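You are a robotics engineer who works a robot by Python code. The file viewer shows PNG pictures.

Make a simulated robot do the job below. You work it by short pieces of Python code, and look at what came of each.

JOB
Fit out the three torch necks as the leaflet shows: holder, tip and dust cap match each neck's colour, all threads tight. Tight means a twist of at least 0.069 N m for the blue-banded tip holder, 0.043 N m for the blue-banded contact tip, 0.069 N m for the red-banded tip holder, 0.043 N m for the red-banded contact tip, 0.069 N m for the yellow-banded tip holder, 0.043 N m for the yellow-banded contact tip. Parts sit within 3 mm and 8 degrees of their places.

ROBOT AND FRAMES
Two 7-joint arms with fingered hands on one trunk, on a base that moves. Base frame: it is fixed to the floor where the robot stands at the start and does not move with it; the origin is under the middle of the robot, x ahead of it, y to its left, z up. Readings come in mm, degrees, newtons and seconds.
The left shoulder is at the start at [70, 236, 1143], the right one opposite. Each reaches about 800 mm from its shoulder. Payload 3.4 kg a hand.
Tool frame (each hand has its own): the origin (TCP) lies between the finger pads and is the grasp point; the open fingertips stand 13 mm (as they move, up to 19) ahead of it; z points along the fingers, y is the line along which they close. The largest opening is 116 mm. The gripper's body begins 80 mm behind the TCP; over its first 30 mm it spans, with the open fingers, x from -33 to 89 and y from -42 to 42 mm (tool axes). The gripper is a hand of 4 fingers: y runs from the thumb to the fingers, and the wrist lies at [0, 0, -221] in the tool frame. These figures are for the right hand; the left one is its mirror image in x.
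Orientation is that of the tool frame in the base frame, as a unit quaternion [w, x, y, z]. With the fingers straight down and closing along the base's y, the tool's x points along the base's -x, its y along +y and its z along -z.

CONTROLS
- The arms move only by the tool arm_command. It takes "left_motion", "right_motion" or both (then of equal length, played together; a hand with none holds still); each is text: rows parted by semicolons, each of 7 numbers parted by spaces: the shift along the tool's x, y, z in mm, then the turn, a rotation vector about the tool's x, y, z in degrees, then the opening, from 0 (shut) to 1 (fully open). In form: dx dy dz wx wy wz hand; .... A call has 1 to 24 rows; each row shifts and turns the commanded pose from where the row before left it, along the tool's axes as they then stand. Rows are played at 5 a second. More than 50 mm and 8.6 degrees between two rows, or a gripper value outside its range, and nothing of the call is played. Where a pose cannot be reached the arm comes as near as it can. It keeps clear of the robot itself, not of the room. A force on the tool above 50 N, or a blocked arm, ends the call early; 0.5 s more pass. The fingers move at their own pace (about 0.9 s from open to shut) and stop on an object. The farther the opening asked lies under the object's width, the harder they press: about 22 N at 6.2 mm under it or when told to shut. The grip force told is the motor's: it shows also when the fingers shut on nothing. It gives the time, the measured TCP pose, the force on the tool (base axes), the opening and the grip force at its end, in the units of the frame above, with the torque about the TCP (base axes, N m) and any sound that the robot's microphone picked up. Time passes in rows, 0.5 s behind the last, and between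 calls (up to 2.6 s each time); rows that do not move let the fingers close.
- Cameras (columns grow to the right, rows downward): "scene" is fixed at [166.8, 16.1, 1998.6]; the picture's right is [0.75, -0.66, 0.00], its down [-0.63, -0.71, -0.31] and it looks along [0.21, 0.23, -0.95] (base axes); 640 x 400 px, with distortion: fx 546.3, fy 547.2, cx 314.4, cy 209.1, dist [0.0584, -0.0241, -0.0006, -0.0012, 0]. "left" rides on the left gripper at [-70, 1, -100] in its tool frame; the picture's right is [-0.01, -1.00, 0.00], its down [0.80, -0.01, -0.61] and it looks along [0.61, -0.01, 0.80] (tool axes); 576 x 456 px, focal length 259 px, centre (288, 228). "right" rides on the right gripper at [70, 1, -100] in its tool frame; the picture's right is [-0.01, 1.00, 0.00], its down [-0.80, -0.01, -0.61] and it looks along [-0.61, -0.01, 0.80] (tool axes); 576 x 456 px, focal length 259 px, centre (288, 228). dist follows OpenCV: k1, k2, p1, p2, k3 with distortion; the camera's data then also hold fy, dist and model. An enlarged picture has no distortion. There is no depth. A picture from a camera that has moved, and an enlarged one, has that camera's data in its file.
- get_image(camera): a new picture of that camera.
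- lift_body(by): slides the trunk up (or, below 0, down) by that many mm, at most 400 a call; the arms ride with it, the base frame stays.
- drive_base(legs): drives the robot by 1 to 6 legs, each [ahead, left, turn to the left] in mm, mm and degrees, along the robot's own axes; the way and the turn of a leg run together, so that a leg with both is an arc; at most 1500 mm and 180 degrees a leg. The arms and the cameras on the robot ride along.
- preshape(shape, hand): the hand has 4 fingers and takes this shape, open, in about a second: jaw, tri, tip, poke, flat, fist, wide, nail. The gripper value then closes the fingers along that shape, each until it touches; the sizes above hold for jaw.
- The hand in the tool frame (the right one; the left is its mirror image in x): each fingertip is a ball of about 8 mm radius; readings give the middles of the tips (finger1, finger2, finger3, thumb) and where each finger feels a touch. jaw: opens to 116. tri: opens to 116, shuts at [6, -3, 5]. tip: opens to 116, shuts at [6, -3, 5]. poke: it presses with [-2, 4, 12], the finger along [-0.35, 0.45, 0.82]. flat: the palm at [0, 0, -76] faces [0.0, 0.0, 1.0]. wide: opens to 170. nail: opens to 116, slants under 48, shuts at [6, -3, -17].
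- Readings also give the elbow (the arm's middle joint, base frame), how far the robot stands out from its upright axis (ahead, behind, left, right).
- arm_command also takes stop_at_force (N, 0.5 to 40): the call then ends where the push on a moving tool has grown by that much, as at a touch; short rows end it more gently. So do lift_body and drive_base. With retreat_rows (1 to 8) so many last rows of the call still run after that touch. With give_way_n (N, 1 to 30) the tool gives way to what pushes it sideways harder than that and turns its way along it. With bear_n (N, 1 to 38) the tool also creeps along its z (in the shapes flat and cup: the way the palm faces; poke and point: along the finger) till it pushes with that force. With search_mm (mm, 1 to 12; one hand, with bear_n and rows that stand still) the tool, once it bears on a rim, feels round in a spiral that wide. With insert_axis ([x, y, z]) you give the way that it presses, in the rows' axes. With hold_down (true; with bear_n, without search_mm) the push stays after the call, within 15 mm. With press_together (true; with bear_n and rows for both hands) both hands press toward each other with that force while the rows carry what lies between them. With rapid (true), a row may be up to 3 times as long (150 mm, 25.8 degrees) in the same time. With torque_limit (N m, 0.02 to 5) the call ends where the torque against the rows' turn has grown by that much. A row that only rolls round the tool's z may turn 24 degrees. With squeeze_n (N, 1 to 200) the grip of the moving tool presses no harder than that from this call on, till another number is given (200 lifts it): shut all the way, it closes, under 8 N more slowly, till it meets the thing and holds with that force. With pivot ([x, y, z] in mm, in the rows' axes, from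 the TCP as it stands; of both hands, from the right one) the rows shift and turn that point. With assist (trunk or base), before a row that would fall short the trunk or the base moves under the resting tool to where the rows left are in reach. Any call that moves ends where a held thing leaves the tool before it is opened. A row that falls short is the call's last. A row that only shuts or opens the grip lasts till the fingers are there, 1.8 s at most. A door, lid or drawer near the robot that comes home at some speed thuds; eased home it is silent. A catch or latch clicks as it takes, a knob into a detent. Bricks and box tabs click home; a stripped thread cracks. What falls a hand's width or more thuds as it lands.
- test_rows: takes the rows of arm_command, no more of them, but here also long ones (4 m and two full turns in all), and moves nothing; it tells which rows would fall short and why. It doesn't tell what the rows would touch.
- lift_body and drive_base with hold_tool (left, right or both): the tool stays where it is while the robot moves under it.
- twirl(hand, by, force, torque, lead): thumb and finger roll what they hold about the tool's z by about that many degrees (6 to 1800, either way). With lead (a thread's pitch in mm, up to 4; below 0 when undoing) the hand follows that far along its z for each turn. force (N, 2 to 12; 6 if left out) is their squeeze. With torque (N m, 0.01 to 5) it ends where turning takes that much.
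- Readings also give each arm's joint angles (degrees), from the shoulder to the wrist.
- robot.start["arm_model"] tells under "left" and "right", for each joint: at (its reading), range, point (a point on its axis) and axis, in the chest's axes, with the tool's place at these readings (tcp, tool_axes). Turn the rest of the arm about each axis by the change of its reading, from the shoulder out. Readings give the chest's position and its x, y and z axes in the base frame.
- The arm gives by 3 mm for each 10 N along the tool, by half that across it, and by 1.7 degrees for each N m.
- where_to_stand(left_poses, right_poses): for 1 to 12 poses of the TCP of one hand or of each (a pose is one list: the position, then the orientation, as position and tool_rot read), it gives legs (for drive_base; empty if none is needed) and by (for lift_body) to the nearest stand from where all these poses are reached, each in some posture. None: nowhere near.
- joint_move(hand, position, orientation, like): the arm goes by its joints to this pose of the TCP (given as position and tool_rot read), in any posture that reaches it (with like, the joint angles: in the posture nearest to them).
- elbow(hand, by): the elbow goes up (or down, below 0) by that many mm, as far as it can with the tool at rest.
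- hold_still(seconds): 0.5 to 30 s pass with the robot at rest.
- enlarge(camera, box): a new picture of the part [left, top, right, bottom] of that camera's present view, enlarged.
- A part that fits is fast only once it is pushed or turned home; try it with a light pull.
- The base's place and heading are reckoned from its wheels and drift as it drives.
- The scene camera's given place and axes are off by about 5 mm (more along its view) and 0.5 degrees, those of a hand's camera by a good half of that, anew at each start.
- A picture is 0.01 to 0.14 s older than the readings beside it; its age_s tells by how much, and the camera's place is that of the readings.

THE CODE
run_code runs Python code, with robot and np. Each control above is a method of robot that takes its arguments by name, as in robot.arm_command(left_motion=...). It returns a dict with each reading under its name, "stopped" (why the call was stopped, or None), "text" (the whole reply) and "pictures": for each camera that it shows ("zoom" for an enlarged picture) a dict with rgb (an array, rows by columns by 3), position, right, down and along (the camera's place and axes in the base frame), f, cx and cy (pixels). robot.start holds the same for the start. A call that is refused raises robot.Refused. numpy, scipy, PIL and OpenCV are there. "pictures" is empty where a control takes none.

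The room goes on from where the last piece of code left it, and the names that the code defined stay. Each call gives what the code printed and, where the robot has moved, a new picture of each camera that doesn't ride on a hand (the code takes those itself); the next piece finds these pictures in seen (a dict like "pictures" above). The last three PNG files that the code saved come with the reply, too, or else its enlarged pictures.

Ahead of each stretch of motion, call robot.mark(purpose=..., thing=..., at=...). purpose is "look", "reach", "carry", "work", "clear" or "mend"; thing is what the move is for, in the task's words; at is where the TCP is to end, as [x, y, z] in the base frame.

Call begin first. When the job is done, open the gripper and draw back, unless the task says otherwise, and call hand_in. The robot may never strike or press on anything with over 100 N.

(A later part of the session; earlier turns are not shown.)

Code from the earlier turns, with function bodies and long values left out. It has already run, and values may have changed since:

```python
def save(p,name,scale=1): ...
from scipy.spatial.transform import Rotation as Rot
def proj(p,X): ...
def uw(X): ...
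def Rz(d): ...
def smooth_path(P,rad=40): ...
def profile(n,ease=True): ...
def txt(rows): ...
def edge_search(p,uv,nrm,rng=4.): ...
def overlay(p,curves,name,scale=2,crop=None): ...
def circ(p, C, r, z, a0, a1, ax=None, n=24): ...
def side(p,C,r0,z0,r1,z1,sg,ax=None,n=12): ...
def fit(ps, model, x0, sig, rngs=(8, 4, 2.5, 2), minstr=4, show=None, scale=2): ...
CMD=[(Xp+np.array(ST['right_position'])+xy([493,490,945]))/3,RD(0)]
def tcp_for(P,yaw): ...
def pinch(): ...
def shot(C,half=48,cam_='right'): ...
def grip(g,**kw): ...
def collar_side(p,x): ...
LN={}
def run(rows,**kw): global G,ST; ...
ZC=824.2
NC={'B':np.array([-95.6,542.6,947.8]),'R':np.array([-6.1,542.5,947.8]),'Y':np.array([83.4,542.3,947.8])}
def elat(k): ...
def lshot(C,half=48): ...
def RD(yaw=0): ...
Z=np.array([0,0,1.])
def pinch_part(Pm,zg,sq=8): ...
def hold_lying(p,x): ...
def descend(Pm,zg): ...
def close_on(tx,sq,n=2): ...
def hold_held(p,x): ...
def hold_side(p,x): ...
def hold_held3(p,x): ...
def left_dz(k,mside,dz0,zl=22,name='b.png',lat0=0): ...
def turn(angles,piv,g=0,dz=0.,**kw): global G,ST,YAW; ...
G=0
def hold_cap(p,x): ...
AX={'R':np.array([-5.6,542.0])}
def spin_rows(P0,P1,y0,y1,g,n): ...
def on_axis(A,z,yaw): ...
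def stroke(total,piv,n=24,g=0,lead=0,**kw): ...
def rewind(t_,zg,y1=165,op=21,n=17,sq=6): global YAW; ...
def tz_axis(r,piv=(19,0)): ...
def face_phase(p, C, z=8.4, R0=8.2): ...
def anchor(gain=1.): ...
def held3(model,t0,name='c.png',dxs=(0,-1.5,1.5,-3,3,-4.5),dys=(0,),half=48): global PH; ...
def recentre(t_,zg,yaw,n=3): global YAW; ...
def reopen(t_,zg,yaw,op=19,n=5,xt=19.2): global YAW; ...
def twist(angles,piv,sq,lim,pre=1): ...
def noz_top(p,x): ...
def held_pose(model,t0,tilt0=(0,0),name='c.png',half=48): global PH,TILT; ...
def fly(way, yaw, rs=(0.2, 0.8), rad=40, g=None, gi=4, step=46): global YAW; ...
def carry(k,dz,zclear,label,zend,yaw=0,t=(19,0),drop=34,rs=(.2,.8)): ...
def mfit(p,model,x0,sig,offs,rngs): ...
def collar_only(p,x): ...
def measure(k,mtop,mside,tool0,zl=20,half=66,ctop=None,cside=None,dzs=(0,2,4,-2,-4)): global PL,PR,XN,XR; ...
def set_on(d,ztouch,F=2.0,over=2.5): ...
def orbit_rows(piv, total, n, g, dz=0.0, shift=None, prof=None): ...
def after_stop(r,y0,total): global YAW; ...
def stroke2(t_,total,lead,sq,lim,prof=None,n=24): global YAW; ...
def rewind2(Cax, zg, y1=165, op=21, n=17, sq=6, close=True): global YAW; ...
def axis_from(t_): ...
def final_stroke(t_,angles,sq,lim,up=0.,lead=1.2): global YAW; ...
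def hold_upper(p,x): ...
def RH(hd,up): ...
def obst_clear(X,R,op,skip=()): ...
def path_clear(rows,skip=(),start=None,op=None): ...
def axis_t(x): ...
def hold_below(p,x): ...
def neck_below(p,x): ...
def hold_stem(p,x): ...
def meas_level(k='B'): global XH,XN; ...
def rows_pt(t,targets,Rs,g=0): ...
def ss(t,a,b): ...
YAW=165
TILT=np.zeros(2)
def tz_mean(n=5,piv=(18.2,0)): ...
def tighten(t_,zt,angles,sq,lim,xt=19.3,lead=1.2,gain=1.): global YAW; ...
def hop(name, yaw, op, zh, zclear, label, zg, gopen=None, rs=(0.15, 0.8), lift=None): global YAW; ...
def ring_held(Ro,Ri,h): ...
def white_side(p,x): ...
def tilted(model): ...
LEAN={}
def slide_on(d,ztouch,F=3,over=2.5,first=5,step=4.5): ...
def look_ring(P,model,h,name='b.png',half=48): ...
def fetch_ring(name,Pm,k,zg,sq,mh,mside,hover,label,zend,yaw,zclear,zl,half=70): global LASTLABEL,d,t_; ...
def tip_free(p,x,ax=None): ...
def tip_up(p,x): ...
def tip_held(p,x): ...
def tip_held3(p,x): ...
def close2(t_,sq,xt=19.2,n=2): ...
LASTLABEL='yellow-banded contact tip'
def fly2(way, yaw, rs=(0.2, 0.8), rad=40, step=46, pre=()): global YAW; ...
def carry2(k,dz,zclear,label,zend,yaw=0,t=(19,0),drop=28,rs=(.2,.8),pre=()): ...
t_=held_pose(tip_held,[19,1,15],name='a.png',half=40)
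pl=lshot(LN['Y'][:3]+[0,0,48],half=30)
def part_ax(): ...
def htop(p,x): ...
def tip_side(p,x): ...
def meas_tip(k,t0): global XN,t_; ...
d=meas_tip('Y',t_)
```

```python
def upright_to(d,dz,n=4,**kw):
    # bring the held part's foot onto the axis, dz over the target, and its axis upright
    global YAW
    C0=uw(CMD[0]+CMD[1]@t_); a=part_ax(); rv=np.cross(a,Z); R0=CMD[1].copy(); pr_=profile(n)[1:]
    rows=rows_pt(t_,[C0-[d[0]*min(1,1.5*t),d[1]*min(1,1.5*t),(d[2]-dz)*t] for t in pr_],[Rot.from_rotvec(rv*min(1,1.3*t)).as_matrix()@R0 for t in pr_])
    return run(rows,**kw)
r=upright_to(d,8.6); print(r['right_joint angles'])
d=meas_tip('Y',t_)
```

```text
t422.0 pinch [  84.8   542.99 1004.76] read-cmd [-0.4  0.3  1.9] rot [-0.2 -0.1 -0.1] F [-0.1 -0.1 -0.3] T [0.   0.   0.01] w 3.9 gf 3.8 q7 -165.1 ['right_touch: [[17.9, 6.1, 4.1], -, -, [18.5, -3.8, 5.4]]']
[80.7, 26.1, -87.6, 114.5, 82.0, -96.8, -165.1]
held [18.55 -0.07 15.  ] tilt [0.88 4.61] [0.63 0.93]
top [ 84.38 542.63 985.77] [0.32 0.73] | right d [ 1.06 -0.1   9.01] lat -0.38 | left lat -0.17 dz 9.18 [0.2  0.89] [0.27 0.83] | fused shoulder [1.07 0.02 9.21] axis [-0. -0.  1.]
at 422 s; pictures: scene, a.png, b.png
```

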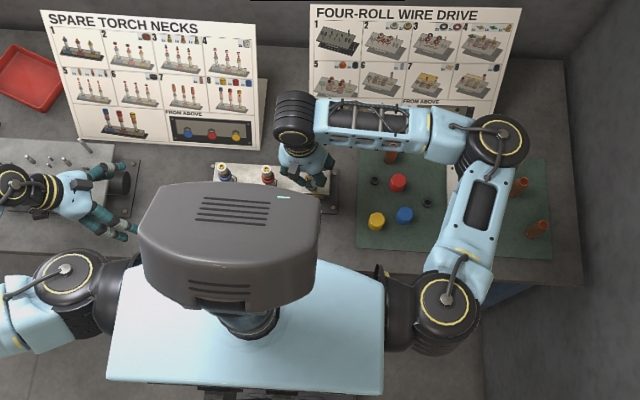

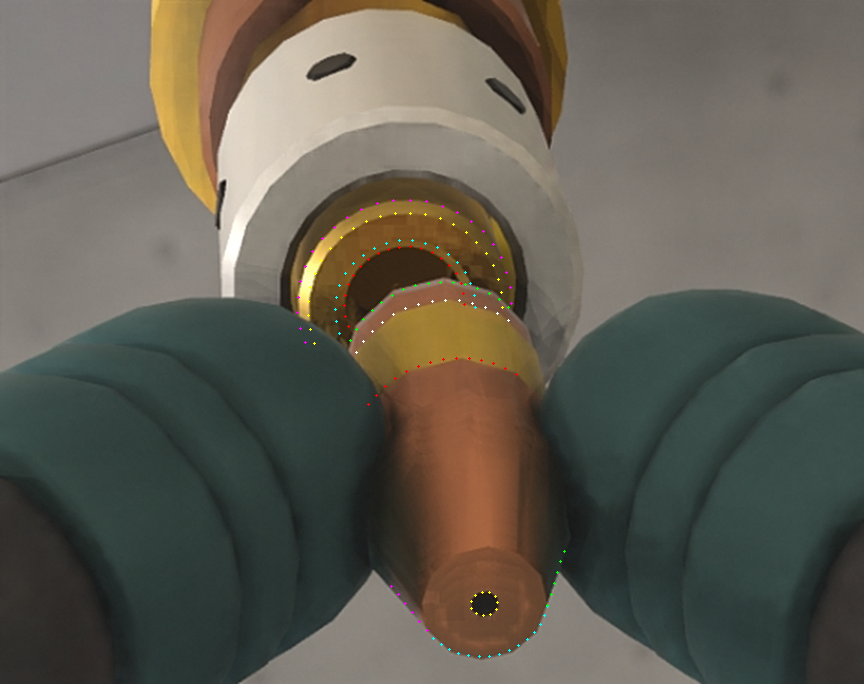

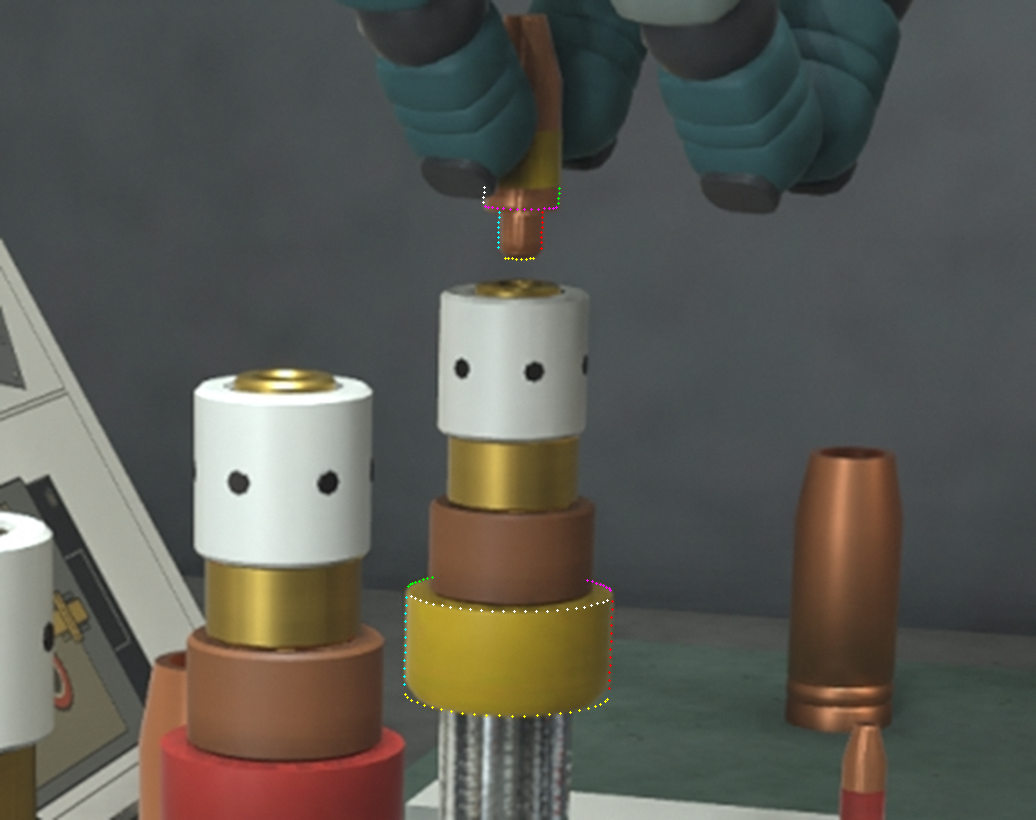

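```python
def put_in(d,zend,F=1.6,first=2.2,step=2.2):
    C0=uw(CMD[0]+CMD[1]@t_); tot=d[2]-zend; n=int(np.ceil((tot-first)/step))
    zs=[first]+list(first+(tot-first)*np.arange(1,n+1)/n)
    return run(rows_pt(t_,[C0-[d[0],d[1],z_] for z_ in zs],[CMD[1]]*len(zs)),stop_at_force=F)
r=put_in(d*[.9,.9,1],1.8)
d=meas_tip('Y',t_)
```

```text
planned end [ 83.84 542.97 997.35]
t423.6 pinch [ 83.84 542.97 999.59] read-cmd [-0.6  2.7  0.8] rot [-0.1 -0.3 -0.1] F [ 0.6 -0.5  0.9] T [ 0.02 -0.01  0.01] w 2.7 gf 2.9 q7 -165.0 ['right_touch: [[18.2, 5.4, 4.2], -, -, [17.5, -3.7, 4.9]]', "stopped in row 4 (right hand): the force on the tool changed by as much as was asked; the commanded pose now lies on the row's line, as far along as the tool got"]
held [18.46 -0.22 14.9 ] tilt [0.65 5.16] [0.59 0.88]
top [ 84.38 542.74 986.37] [0.63 0.7 ] | right d [-0.08 -0.27  3.33] lat -0.24 | left lat 0.03 dz 3.69 [0.18 0.88] [0.39 0.87] | fused shoulder [-0.06 -0.09  3.7 ] axis [ 0.01 -0.01  1.  ]
at 424 s; pictures: scene, a.png, b.png
```

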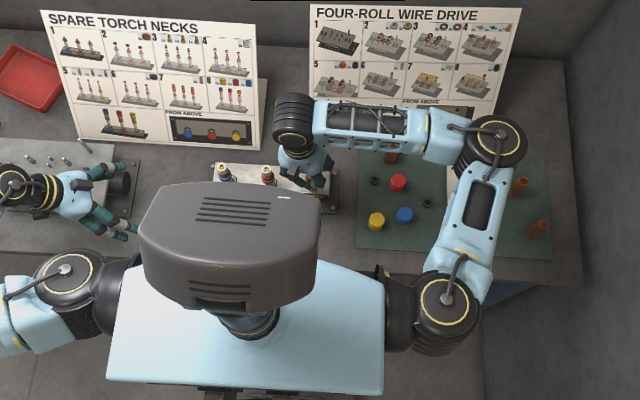

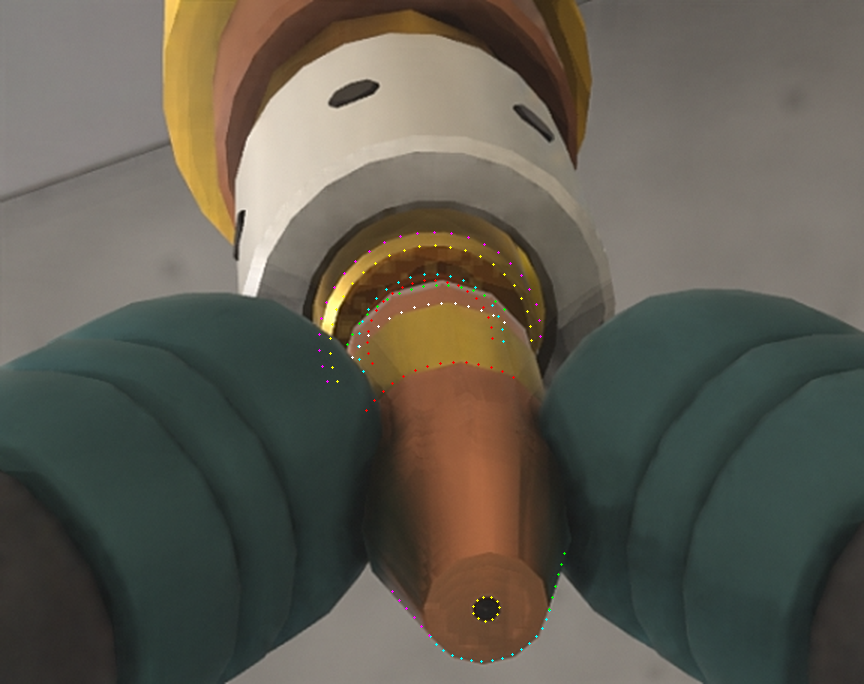

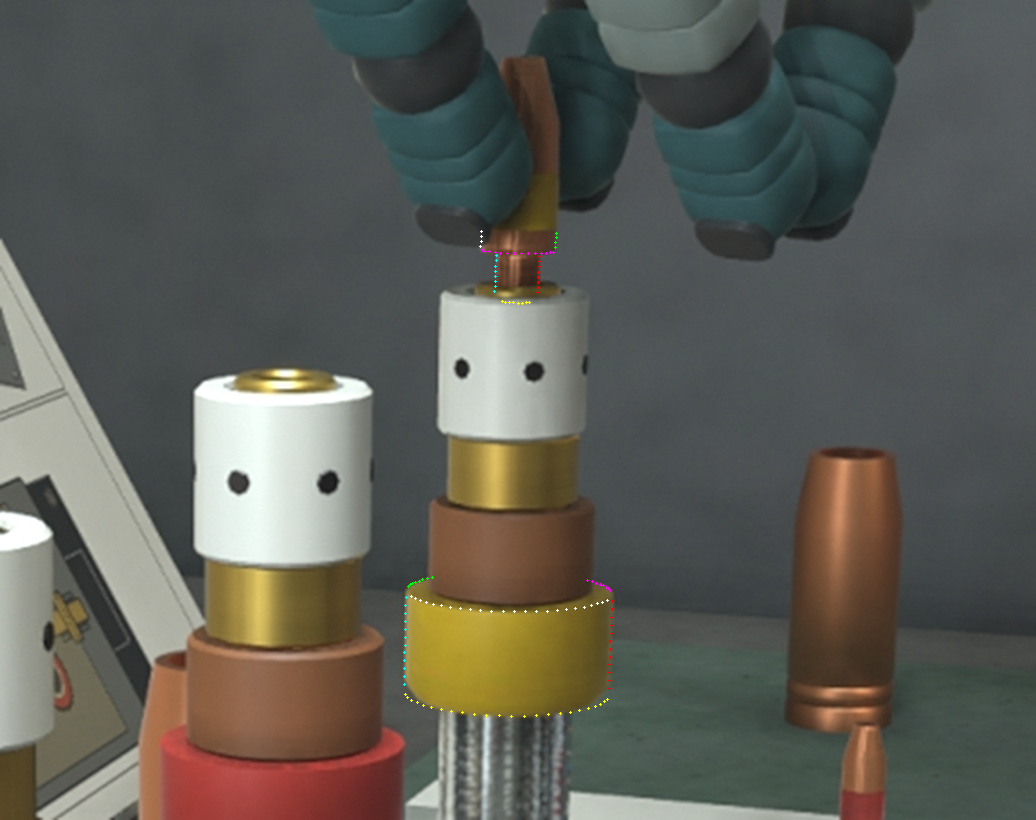

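```python
def stroke_t(t_,total,lead,sq,lim,n=24):
    global YAW
    pv=np.array([t_[0]-1,t_[1],t_[2]]); C0=uw(CMD[0]+CMD[1]@pv); R0=CMD[1].copy(); pr_=profile(n)[1:]; y0=YAW
    rows=rows_pt(pv,[C0-[0,0,lead*total/360*t] for t in pr_],[Rz(-total*t)@R0 for t in pr_])
    t=robot.test_rows(right_motion=txt(rows))['text']
    if not t.startswith('every'): print(t); raise Exception('reach')
    r=run(rows,rapid=True,torque_limit=lim,squeeze_n=sq); YAW=y0-total
    if r['stopped']: after_stop(r,y0,total)
    print('   Tz %.3f'%tz_axis(r)); return r
def tip_dz(k,dz0,name='b.png'):
    pl=lshot(LN[k][:3]+[0,0,24],half={'B':54,'R':42,'Y':36}[k])
    xl,ql=fit(pl,collar_side,LN[k],[1,1,1.5,.01,.01],rngs=(12,8,6,4,2.5,2))
    m=lambda p,x:[circ(p,x[:3],4.7,0,-70,70,n=14),side(p,x[:3],4.7,.4,4.7,2.2,1,n=4),side(p,x[:3],4.7,.4,4.7,2.2,-1,n=4),circ(p,x[:3],4.75,2.6,-60,60,n=12)]
    xs,qs=fit(pl,m,xl[:3]+[0,0,40+dz0]+elat(k)*LEAN[k]*40,[.3,.3,1.5],rngs=(4,2.5,2)); dl=xs-xl[:3]
    print('left: lat %.2f dz %.2f'%(elat(k)@dl-LEAN[k]*40,dl[2]-40),ql,qs)
    if name: overlay(pl,[proj(pl,c_) for c_ in m(pl,xs)],name,1.8)
    return dl[2]-40
robot.mark(purpose='work',thing=LASTLABEL,at=list(tcp_for(np.r_[AX['Y'],998],-173)))
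r=stroke_t(t_,334,1.7,5,.12)
t_=held_pose(tip_held,t_,tilt0=tuple(TILT),name='a.png',half=40); dz=tip_dz('Y',2.8)
```

```text
t429.1 pinch [ 83.22 542.75 998.01] read-cmd [-1.5  1.6  1.6] rot [-0.4 -0.   0.1] F [0.  0.6 0.7] T [-0.02 -0.01  0.03] w 3.4 gf 5.4 q7 166.9 ['right_touch: [[18.3, 5.5, 4.0], -, -, [19.3, -3.0, 5.2]]']
   Tz 0.031
held [18.29  0.31 14.62] tilt [-0.18  4.83] [0.81 0.89]
left: lat 0.08 dz 2.91 [0.18 0.89] [0.46 0.47]
at 429 s; pictures: scene, a.png, b.png
```

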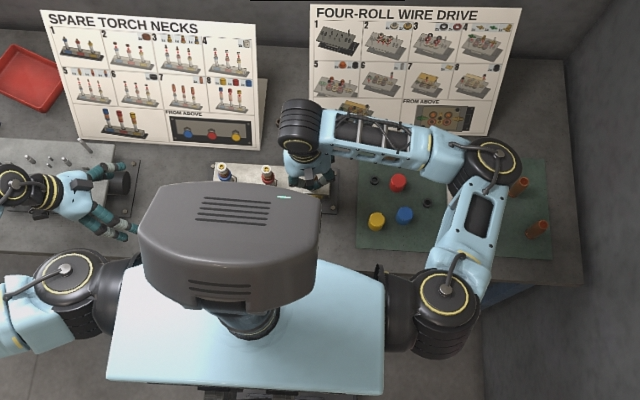

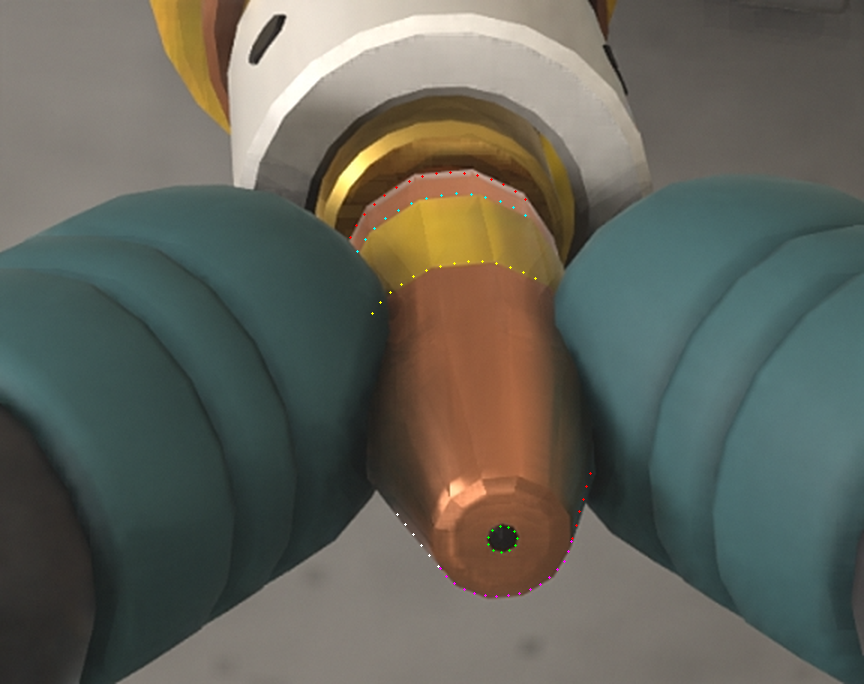

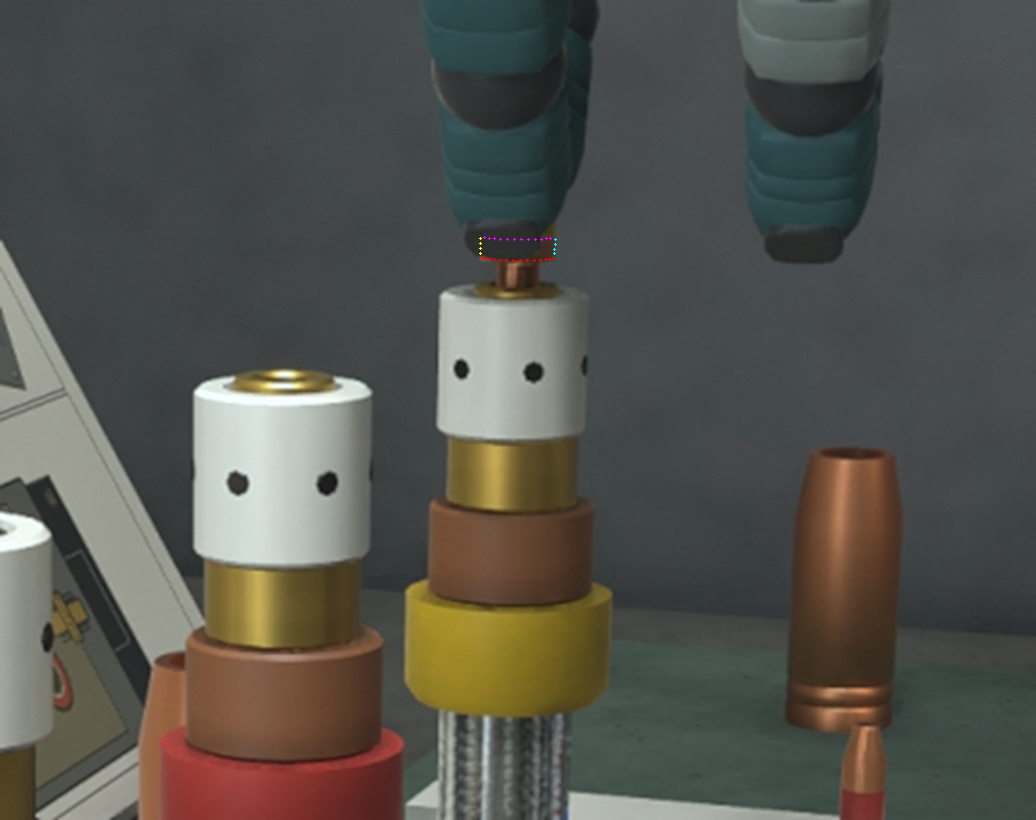

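```python
def tip_cycle(k,dz,lead=1.0,total=336,y1=163,zg=10.3,sq=5,n=24):
    global t_,TILT
    rewind2(axis_from(t_),zg,y1=y1,op=19,sq=sq); TILT=np.zeros(2)
    t_=held3(tip_held3,[19.,0,15],name='a.png',dxs=(0,-1.5,1.5),dys=(0,-1,1),half=40)
    dz=tip_dz(k,dz,name=None)
    if abs(t_[0]-19.0)>1.5: print('off centre'); return None
    r=stroke2(t_,total,lead,sq,.12,n=n)
    t_=held3(tip_held3,t_,name='c.png',dxs=(0,-1.5,1.5),dys=(0,-1,1),half=40); dz=tip_dz(k,dz-lead*total/360)
    return None if r['stopped'] else dz
for i in range(2):
    dz2=tip_cycle('Y',dz)
    if dz2 is None: break
    dz=dz2
```

```text
t435.0 pinch [ 84.83 542.38 998.74] read-cmd [-1.   0.7  2.5] rot [ 0.  -0.2 -0.1] F [-0.3  1.   0.1] T [-0.01  0.01  0.  ] w 4.2 gf 5.3 q7 -165.8 ['right_mean force: [-0.07, 0.24, -0.04]', 'right_touch: [[19.7, 4.7, 4.2], -, -, [17.9, -4.9, 4.8]]']
held [18.8  -0.48 14.1 ] [0.58 0.94]
left: lat 0.03 dz 2.85 [0.25 0.93] [0.57 0.91]
t440.3 pinch [ 84.35 542.62 997.81] read-cmd [-0.9  1.8  2. ] rot [-0.2 -0.3  0.1] F [-0.8  1.2  0.1] T [-0.03  0.01  0.01] w 4.6 gf 4.6 q7 166.8 ['right_touch: [[18.6, 4.9, 4.7], -, -, [18.5, -5.6, 3.9]]']
   Tz -0.002
held [19.63 -0.02 14.06] [0.68 0.87]
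left: lat 0.05 dz 1.95 [0.22 0.9 ] [0.49 0.82]
t446.3 pinch [ 84.67 543.21 999.04] read-cmd [-0.5  0.2  2.1] rot [-0.3  0.  -0.1] F [-1.1 -0.6  0.3] T [-0.02  0.04  0.01] w 3.8 gf 5.1 q7 -165.9 ['right_mean force: [0.0, 0.03, 0.31]', 'right_touch: [[19.3, 5.4, 4.1], -, -, [18.4, -3.5, 3.8]]']
held [19.33  0.22 15.6 ] [0.72 0.89]
left: lat 0.08 dz 1.95 [0.23 0.92] [0.47 0.85]
t451.7 pinch [ 84.38 543.14 998.11] read-cmd [-1.4  0.1  3.8] rot [-0.2 -0.2 -0.2] F [-0.4  0.6  0.3] T [0.01 0.01 0.01] w 4.7 gf 4.9 q7 167.2 ['right_touch: [[17.2, 4.3, 4.0], -, -, [19.0, -5.0, 3.1]]']
   Tz 0.005
held [19.79 -0.29 16.05] [0.6  0.87]
left: lat 0.06 dz 1.14 [0.24 0.91] [0.56 0.85]
at 452 s; pictures: scene, a.png, c.png, b.png
```

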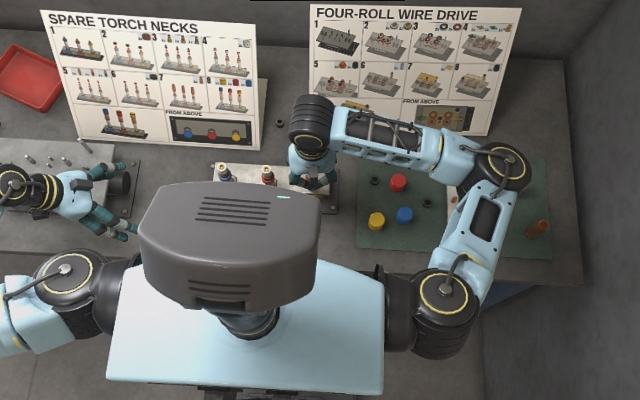

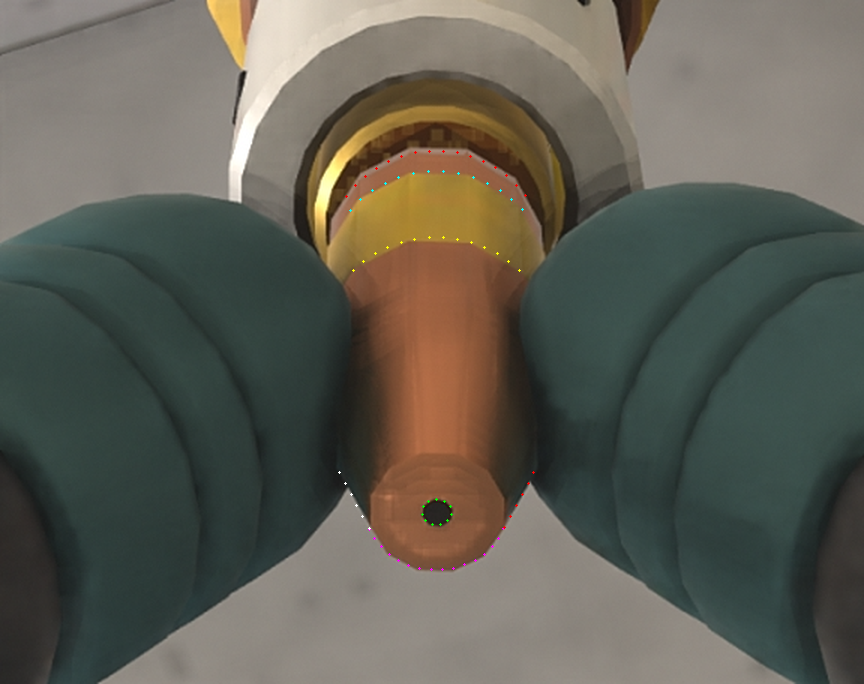

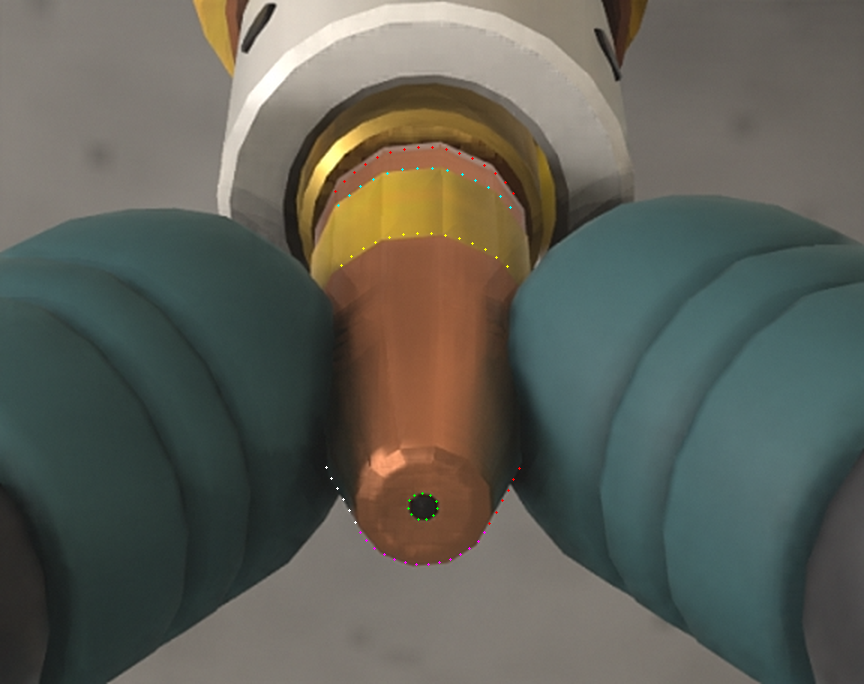

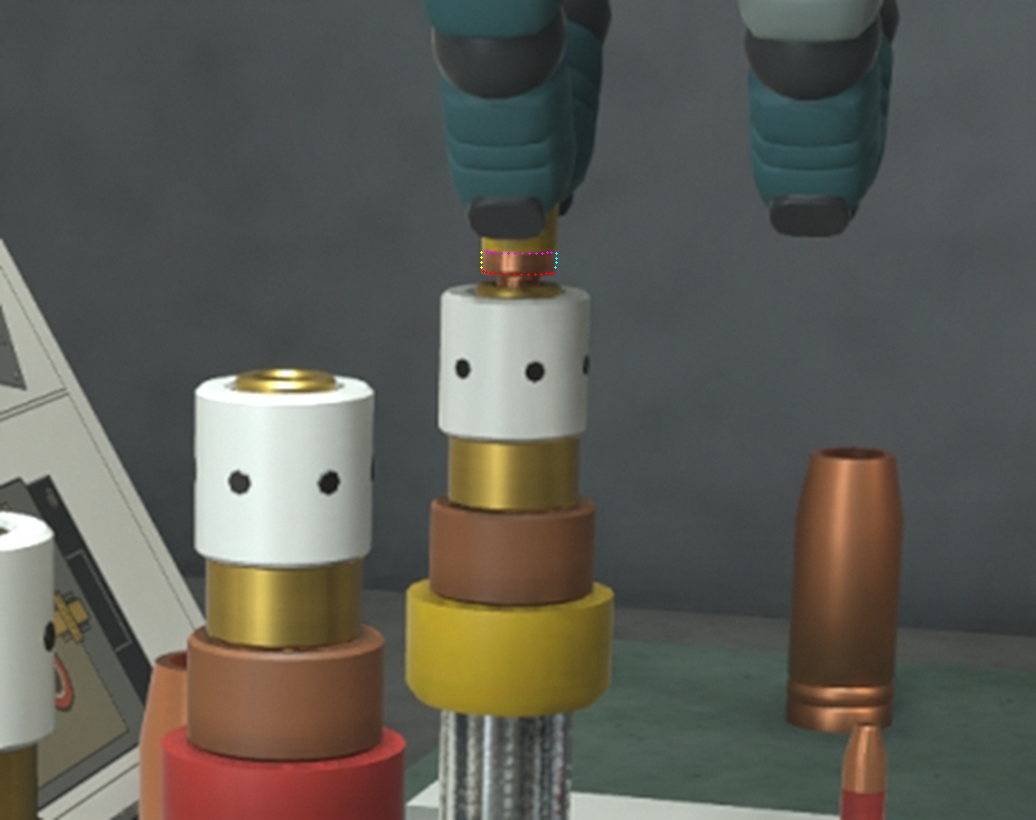

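```python
for i in range(2):
    dz2=tip_cycle('Y',dz,lead=.9,zg=9.7)
    if dz2 is None: break
    dz=dz2
```

```text
t457.8 pinch [ 84.41 543.84 996.76] read-cmd [-0.9 -0.6  3.6] rot [-0.2 -0.4 -0.1] F [-0.1  0.1  0.2] T [-0.02  0.02  0.01] w 3.4 gf 4.8 q7 -165.8 ['right_mean force: [-0.24, -0.08, 0.34]', 'right_touch: [[18.9, 5.2, 5.2], -, -, [18.6, -3.9, 4.6]]']
held [19.53  0.24 15.01] [0.63 0.88]
left: lat 0.04 dz 1.20 [0.19 0.92] [0.44 0.91]
t463.2 pinch [ 84.2  543.76 995.92] read-cmd [ 0.6 -0.7  4.5] rot [-0.2 -0.2 -0. ] F [-0.4 -2.4 -0.6] T [-0.04 -0.03  0.02] w 3.1 gf 5.1 q7 166.8 ['right_touch: [[17.9, 5.3, 4.3], -, -, [18.8, -4.9, 5.7]]']
   Tz 0.006
held [19.53 -0.02 15.86] [0.74 0.85]
left: lat 0.11 dz 0.30 [0.29 0.91] [0.16 0.74]
t468.8 pinch [ 84.53 544.25 994.76] read-cmd [-0.9  1.   2.6] rot [-0.2 -0.1 -0.1] F [-1.   0.8  0.4] T [ 0.   -0.01  0.01] w 0.0 gf 4.8 q7 -166.0 ['right_mean force: [0.05, 0.2, 0.16]', 'right_touch: [[16.8, 5.6, 4.9], -, -, [18.1, -3.6, 5.0]]']
held [17.79  1.22 15.22] [0.55 0.89]
left: lat 0.06 dz 0.32 [0.22 0.91] [0.17 0.74]
t474.1 pinch [ 83.58 543.82 993.92] read-cmd [-1.5  2.4  5.8] rot [ 0.1 -0.3 -0. ] F [-4.4  6.5  0.9] T [0.06 0.03 0.09] w 0.0 gf 5.1 q7 167.0 ['right_touch: [[16.4, 6.3, 6.1], -, -, [15.7, -4.2, 5.0]]']
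   Tz 0.022
held [16.38  0.91 15.78] [0.46 0.74]
left: lat 0.03 dz -0.06 [0.21 0.93] [0.31 0.82]
at 474 s; pictures: scene, a.png, c.png, b.png
```

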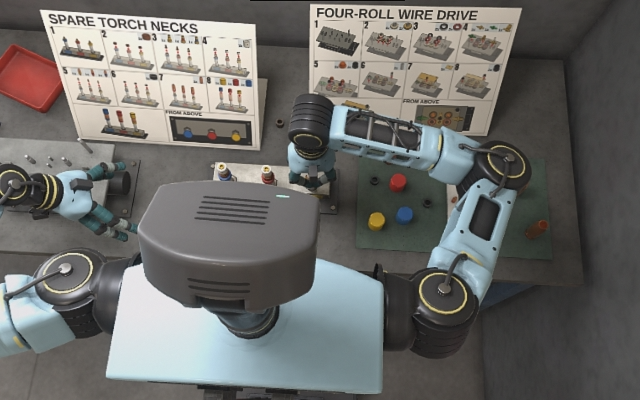

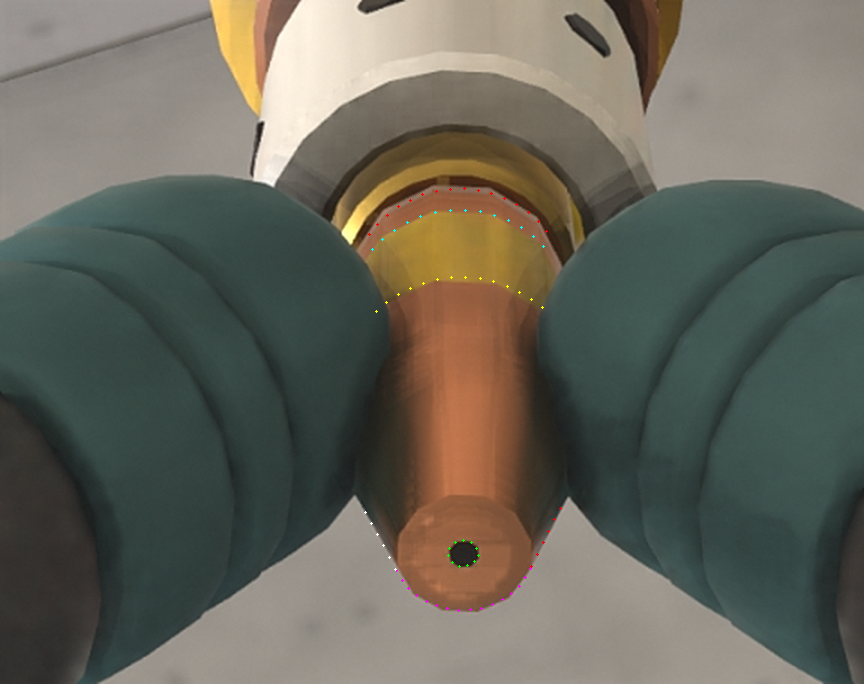

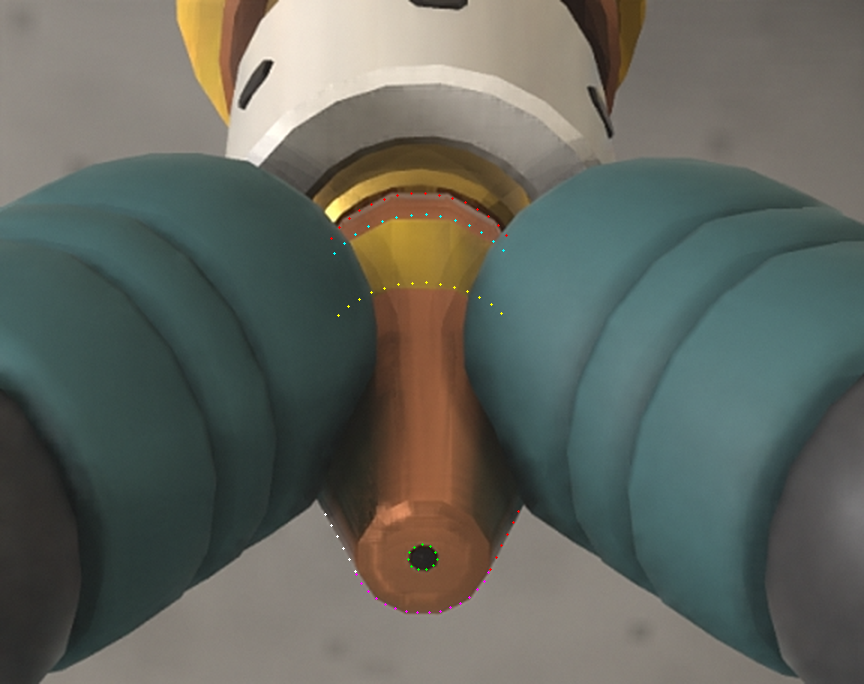

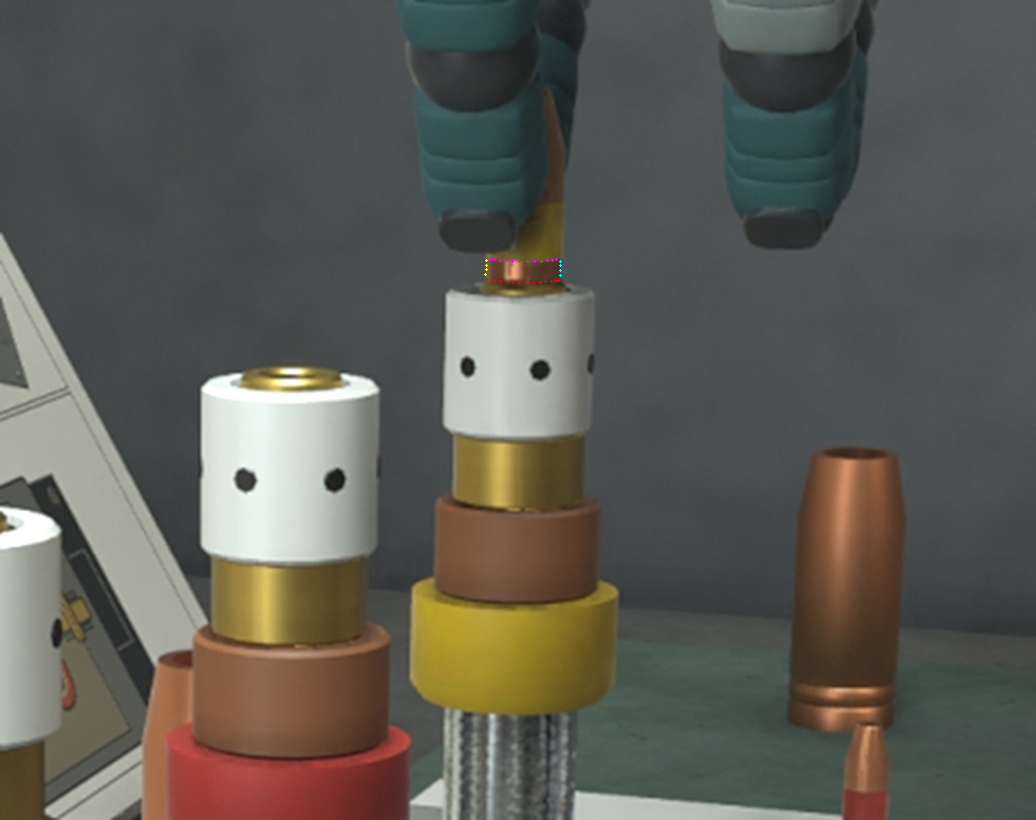

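```python
Cax=np.r_[84.4,543.4,uw(CMD[0]+CMD[1]@t_)[2]]
rewind2(Cax,9.3,y1=-25,op=18,n=9,close=False)
t_=held3(tip_up,[19.2,0,14.5],name='a.png',dxs=(0,-1.5,1.5),dys=(0,-1,1),half=40); dz=tip_dz('Y',-.06)
```

```text
t477.7 pinch [ 83.98 542.49 992.44] read-cmd [-0.9 -0.2  5.6] rot [-0.2  0.1 -0.1] F [-1.   0.3 -0.6] T [-0.04 -0.01 -0.01] w 18.2 gf 0.1 q7 14.1 []
held [20.49 -1.07 15.22] [0.63 0.97]
left: lat 0.13 dz -0.13 [0.3  0.94] [0.39 1.  ]
at 478 s; pictures: scene, a.png, b.png
```

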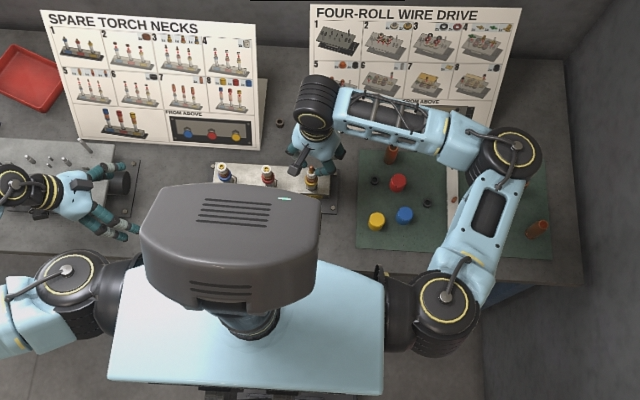

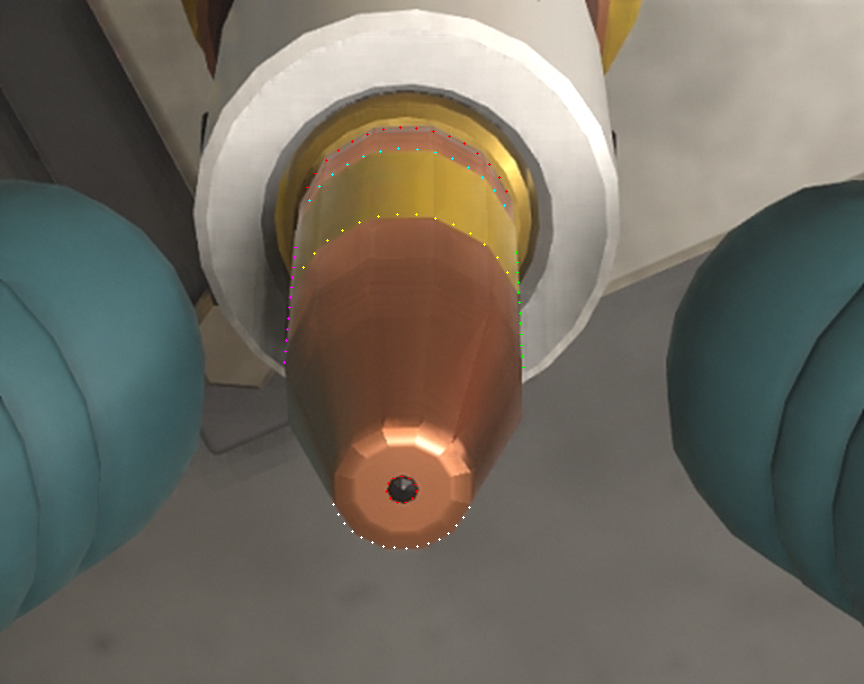

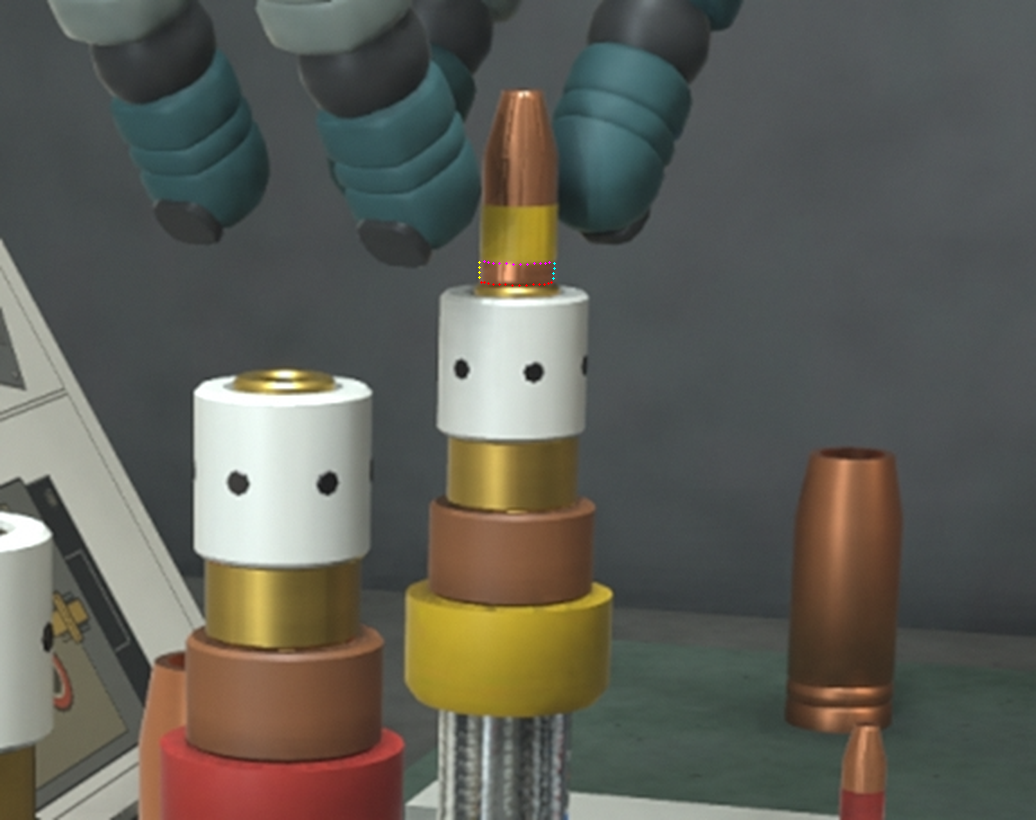

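```python
def centre(t_,zt,xt=19.1):
    return run([np.r_[t_[0]-xt,t_[1],t_[2]-zt,0,0,0,G/116]])
centre(t_,14.4)
t_=held3(tip_up,[19.2,0,14.5],name='a.png',dxs=(0,-1.5,1.5),dys=(0,-1,1),half=40)
```

```text
t478.3 pinch [ 84.36 540.78 991.62] read-cmd [-0.7  1.   5.8] rot [-0.   0.2 -0.2] F [-0.4  1.1 -0.3] T [ 0.    0.01 -0.02] w 18.2 gf 0.0 q7 14.6 []
held [18.96 -0.33 14.8 ] [0.67 0.94]
at 478 s; pictures: scene, a.png
```

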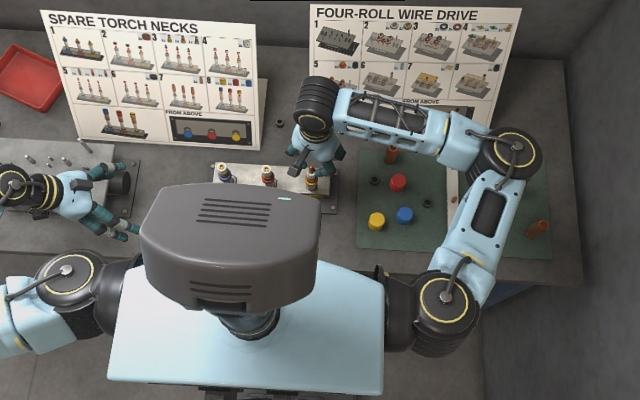

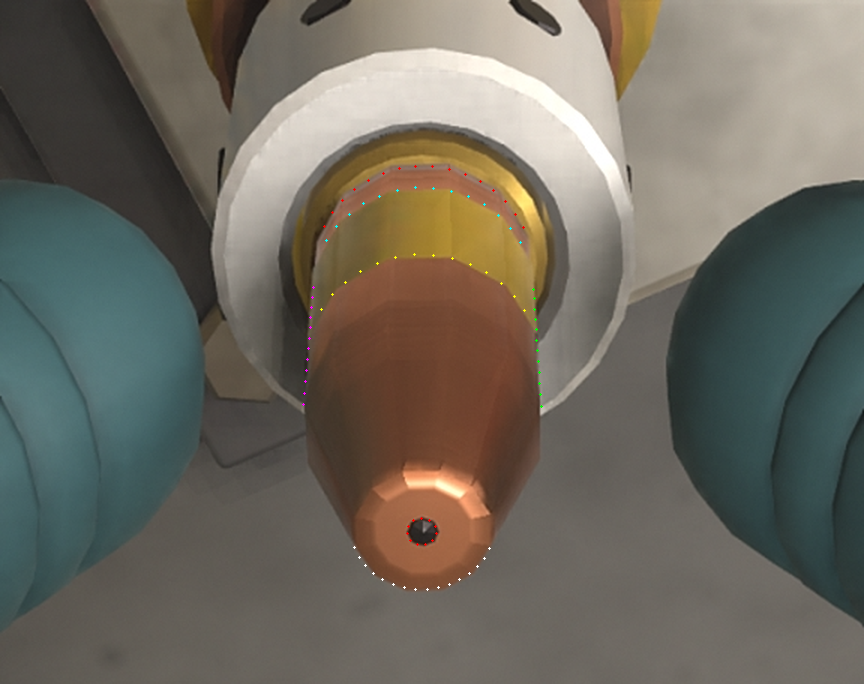

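```python
def facet(p,C,R_=4.75,z=9.4):
    # phase of the 12 flats, from the band's upper edge; returns the flats' angle in the table frame (mod 30)
    A=np.radians(np.linspace(-50,50,60)); e1=p['position']-C; e1[2]=0; e1/=np.linalg.norm(e1); e2=np.cross(Z,e1)
    pts=lambda r: C+Z*z+r*(np.cos(A)[:,None]*e1+np.sin(A)[:,None]*e2)
    uv=proj(p,pts(R_)); uv2=proj(p,pts(R_+.1)); N=uv2-uv; sc=np.linalg.norm(N,axis=1)/.1; N/=np.linalg.norm(N,axis=1,keepdims=True)
    t,st=edge_search(p,uv,N,4); rr=t/sc
    M=np.c_[np.ones_like(A),np.cos(A),np.sin(A),np.cos(12*A),np.sin(12*A)]; c_=np.linalg.lstsq(M,rr,rcond=None)[0]
    ph=np.degrees(np.arctan2(c_[4],c_[3]))/12; az=np.degrees(np.arctan2(uw(e1)[1],uw(e1)[0]))
    return round((az+ph)%30,1),round(float(np.hypot(c_[3],c_[4])),3)
print('before',facet(PH,CMD[0]+CMD[1]@t_))
r=final_stroke(t_,[5]+[7]*6,19,.065,lead=.3); rr=r
grip(18)
print(rr['stopped'],'Tz axis',tz_axis(rr,(t_[0]-.5,t_[1])))
t_=held3(tip_up,[19.2,0,14.5],name='a.png',dxs=(0,-1.5,1.5),dys=(0,-1,1),half=40); dz=tip_dz('Y',-.1)
print('after',facet(PH,CMD[0]+CMD[1]@t_))
```

```text
before (np.float64(20.8), 0.066)
   planned end [ 84.   541.58 991.58]
t481.6 pinch [ 83.5  542.78 991.59] read-cmd [-2.4 -1.   4.9] rot [-0.2  0.   0.2] F [-1.6 -0.7  0.2] T [0.01 0.06 0.08] w 5.2 gf 19.1 q7 61.8 ['right_touch: [[18.5, 4.1, 3.8], -, -, [18.1, -4.2, 3.3]]', 'stopped in row 8 (right hand): the torque grew by the amount asked; the commanded pose is now the measured one']
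   stopped after 47 deg
   Tz 0.076 [[19.7, 10.2, 3.6], [-19.0, 5.1, 4.4], [-18.7, -3.9, 3.7], [18.2, -9.1, 3.0]]
t482.9 pinch [ 81.15 541.71 995.73] read-cmd [0.2 0.1 0.6] rot [0. 0. 0.] F [0.4 0.2 0.6] T [-0.01 -0.03 -0.01] w 18.2 gf 0.1 q7 61.8 ['right_mean force: [-0.49, 0.28, 0.43]']
stopped in row 8 (right hand): the torque grew by the amount asked; the commanded pose is now the measured one Tz axis 0.07713635650333814
held [18.58  0.22 13.76] [0.63 0.96]
left: lat 0.16 dz -0.15 [0.29 0.88] [0.37 0.97]
after (np.float64(9.9), 0.064)
at 483 s; pictures: scene, a.png, b.png
```

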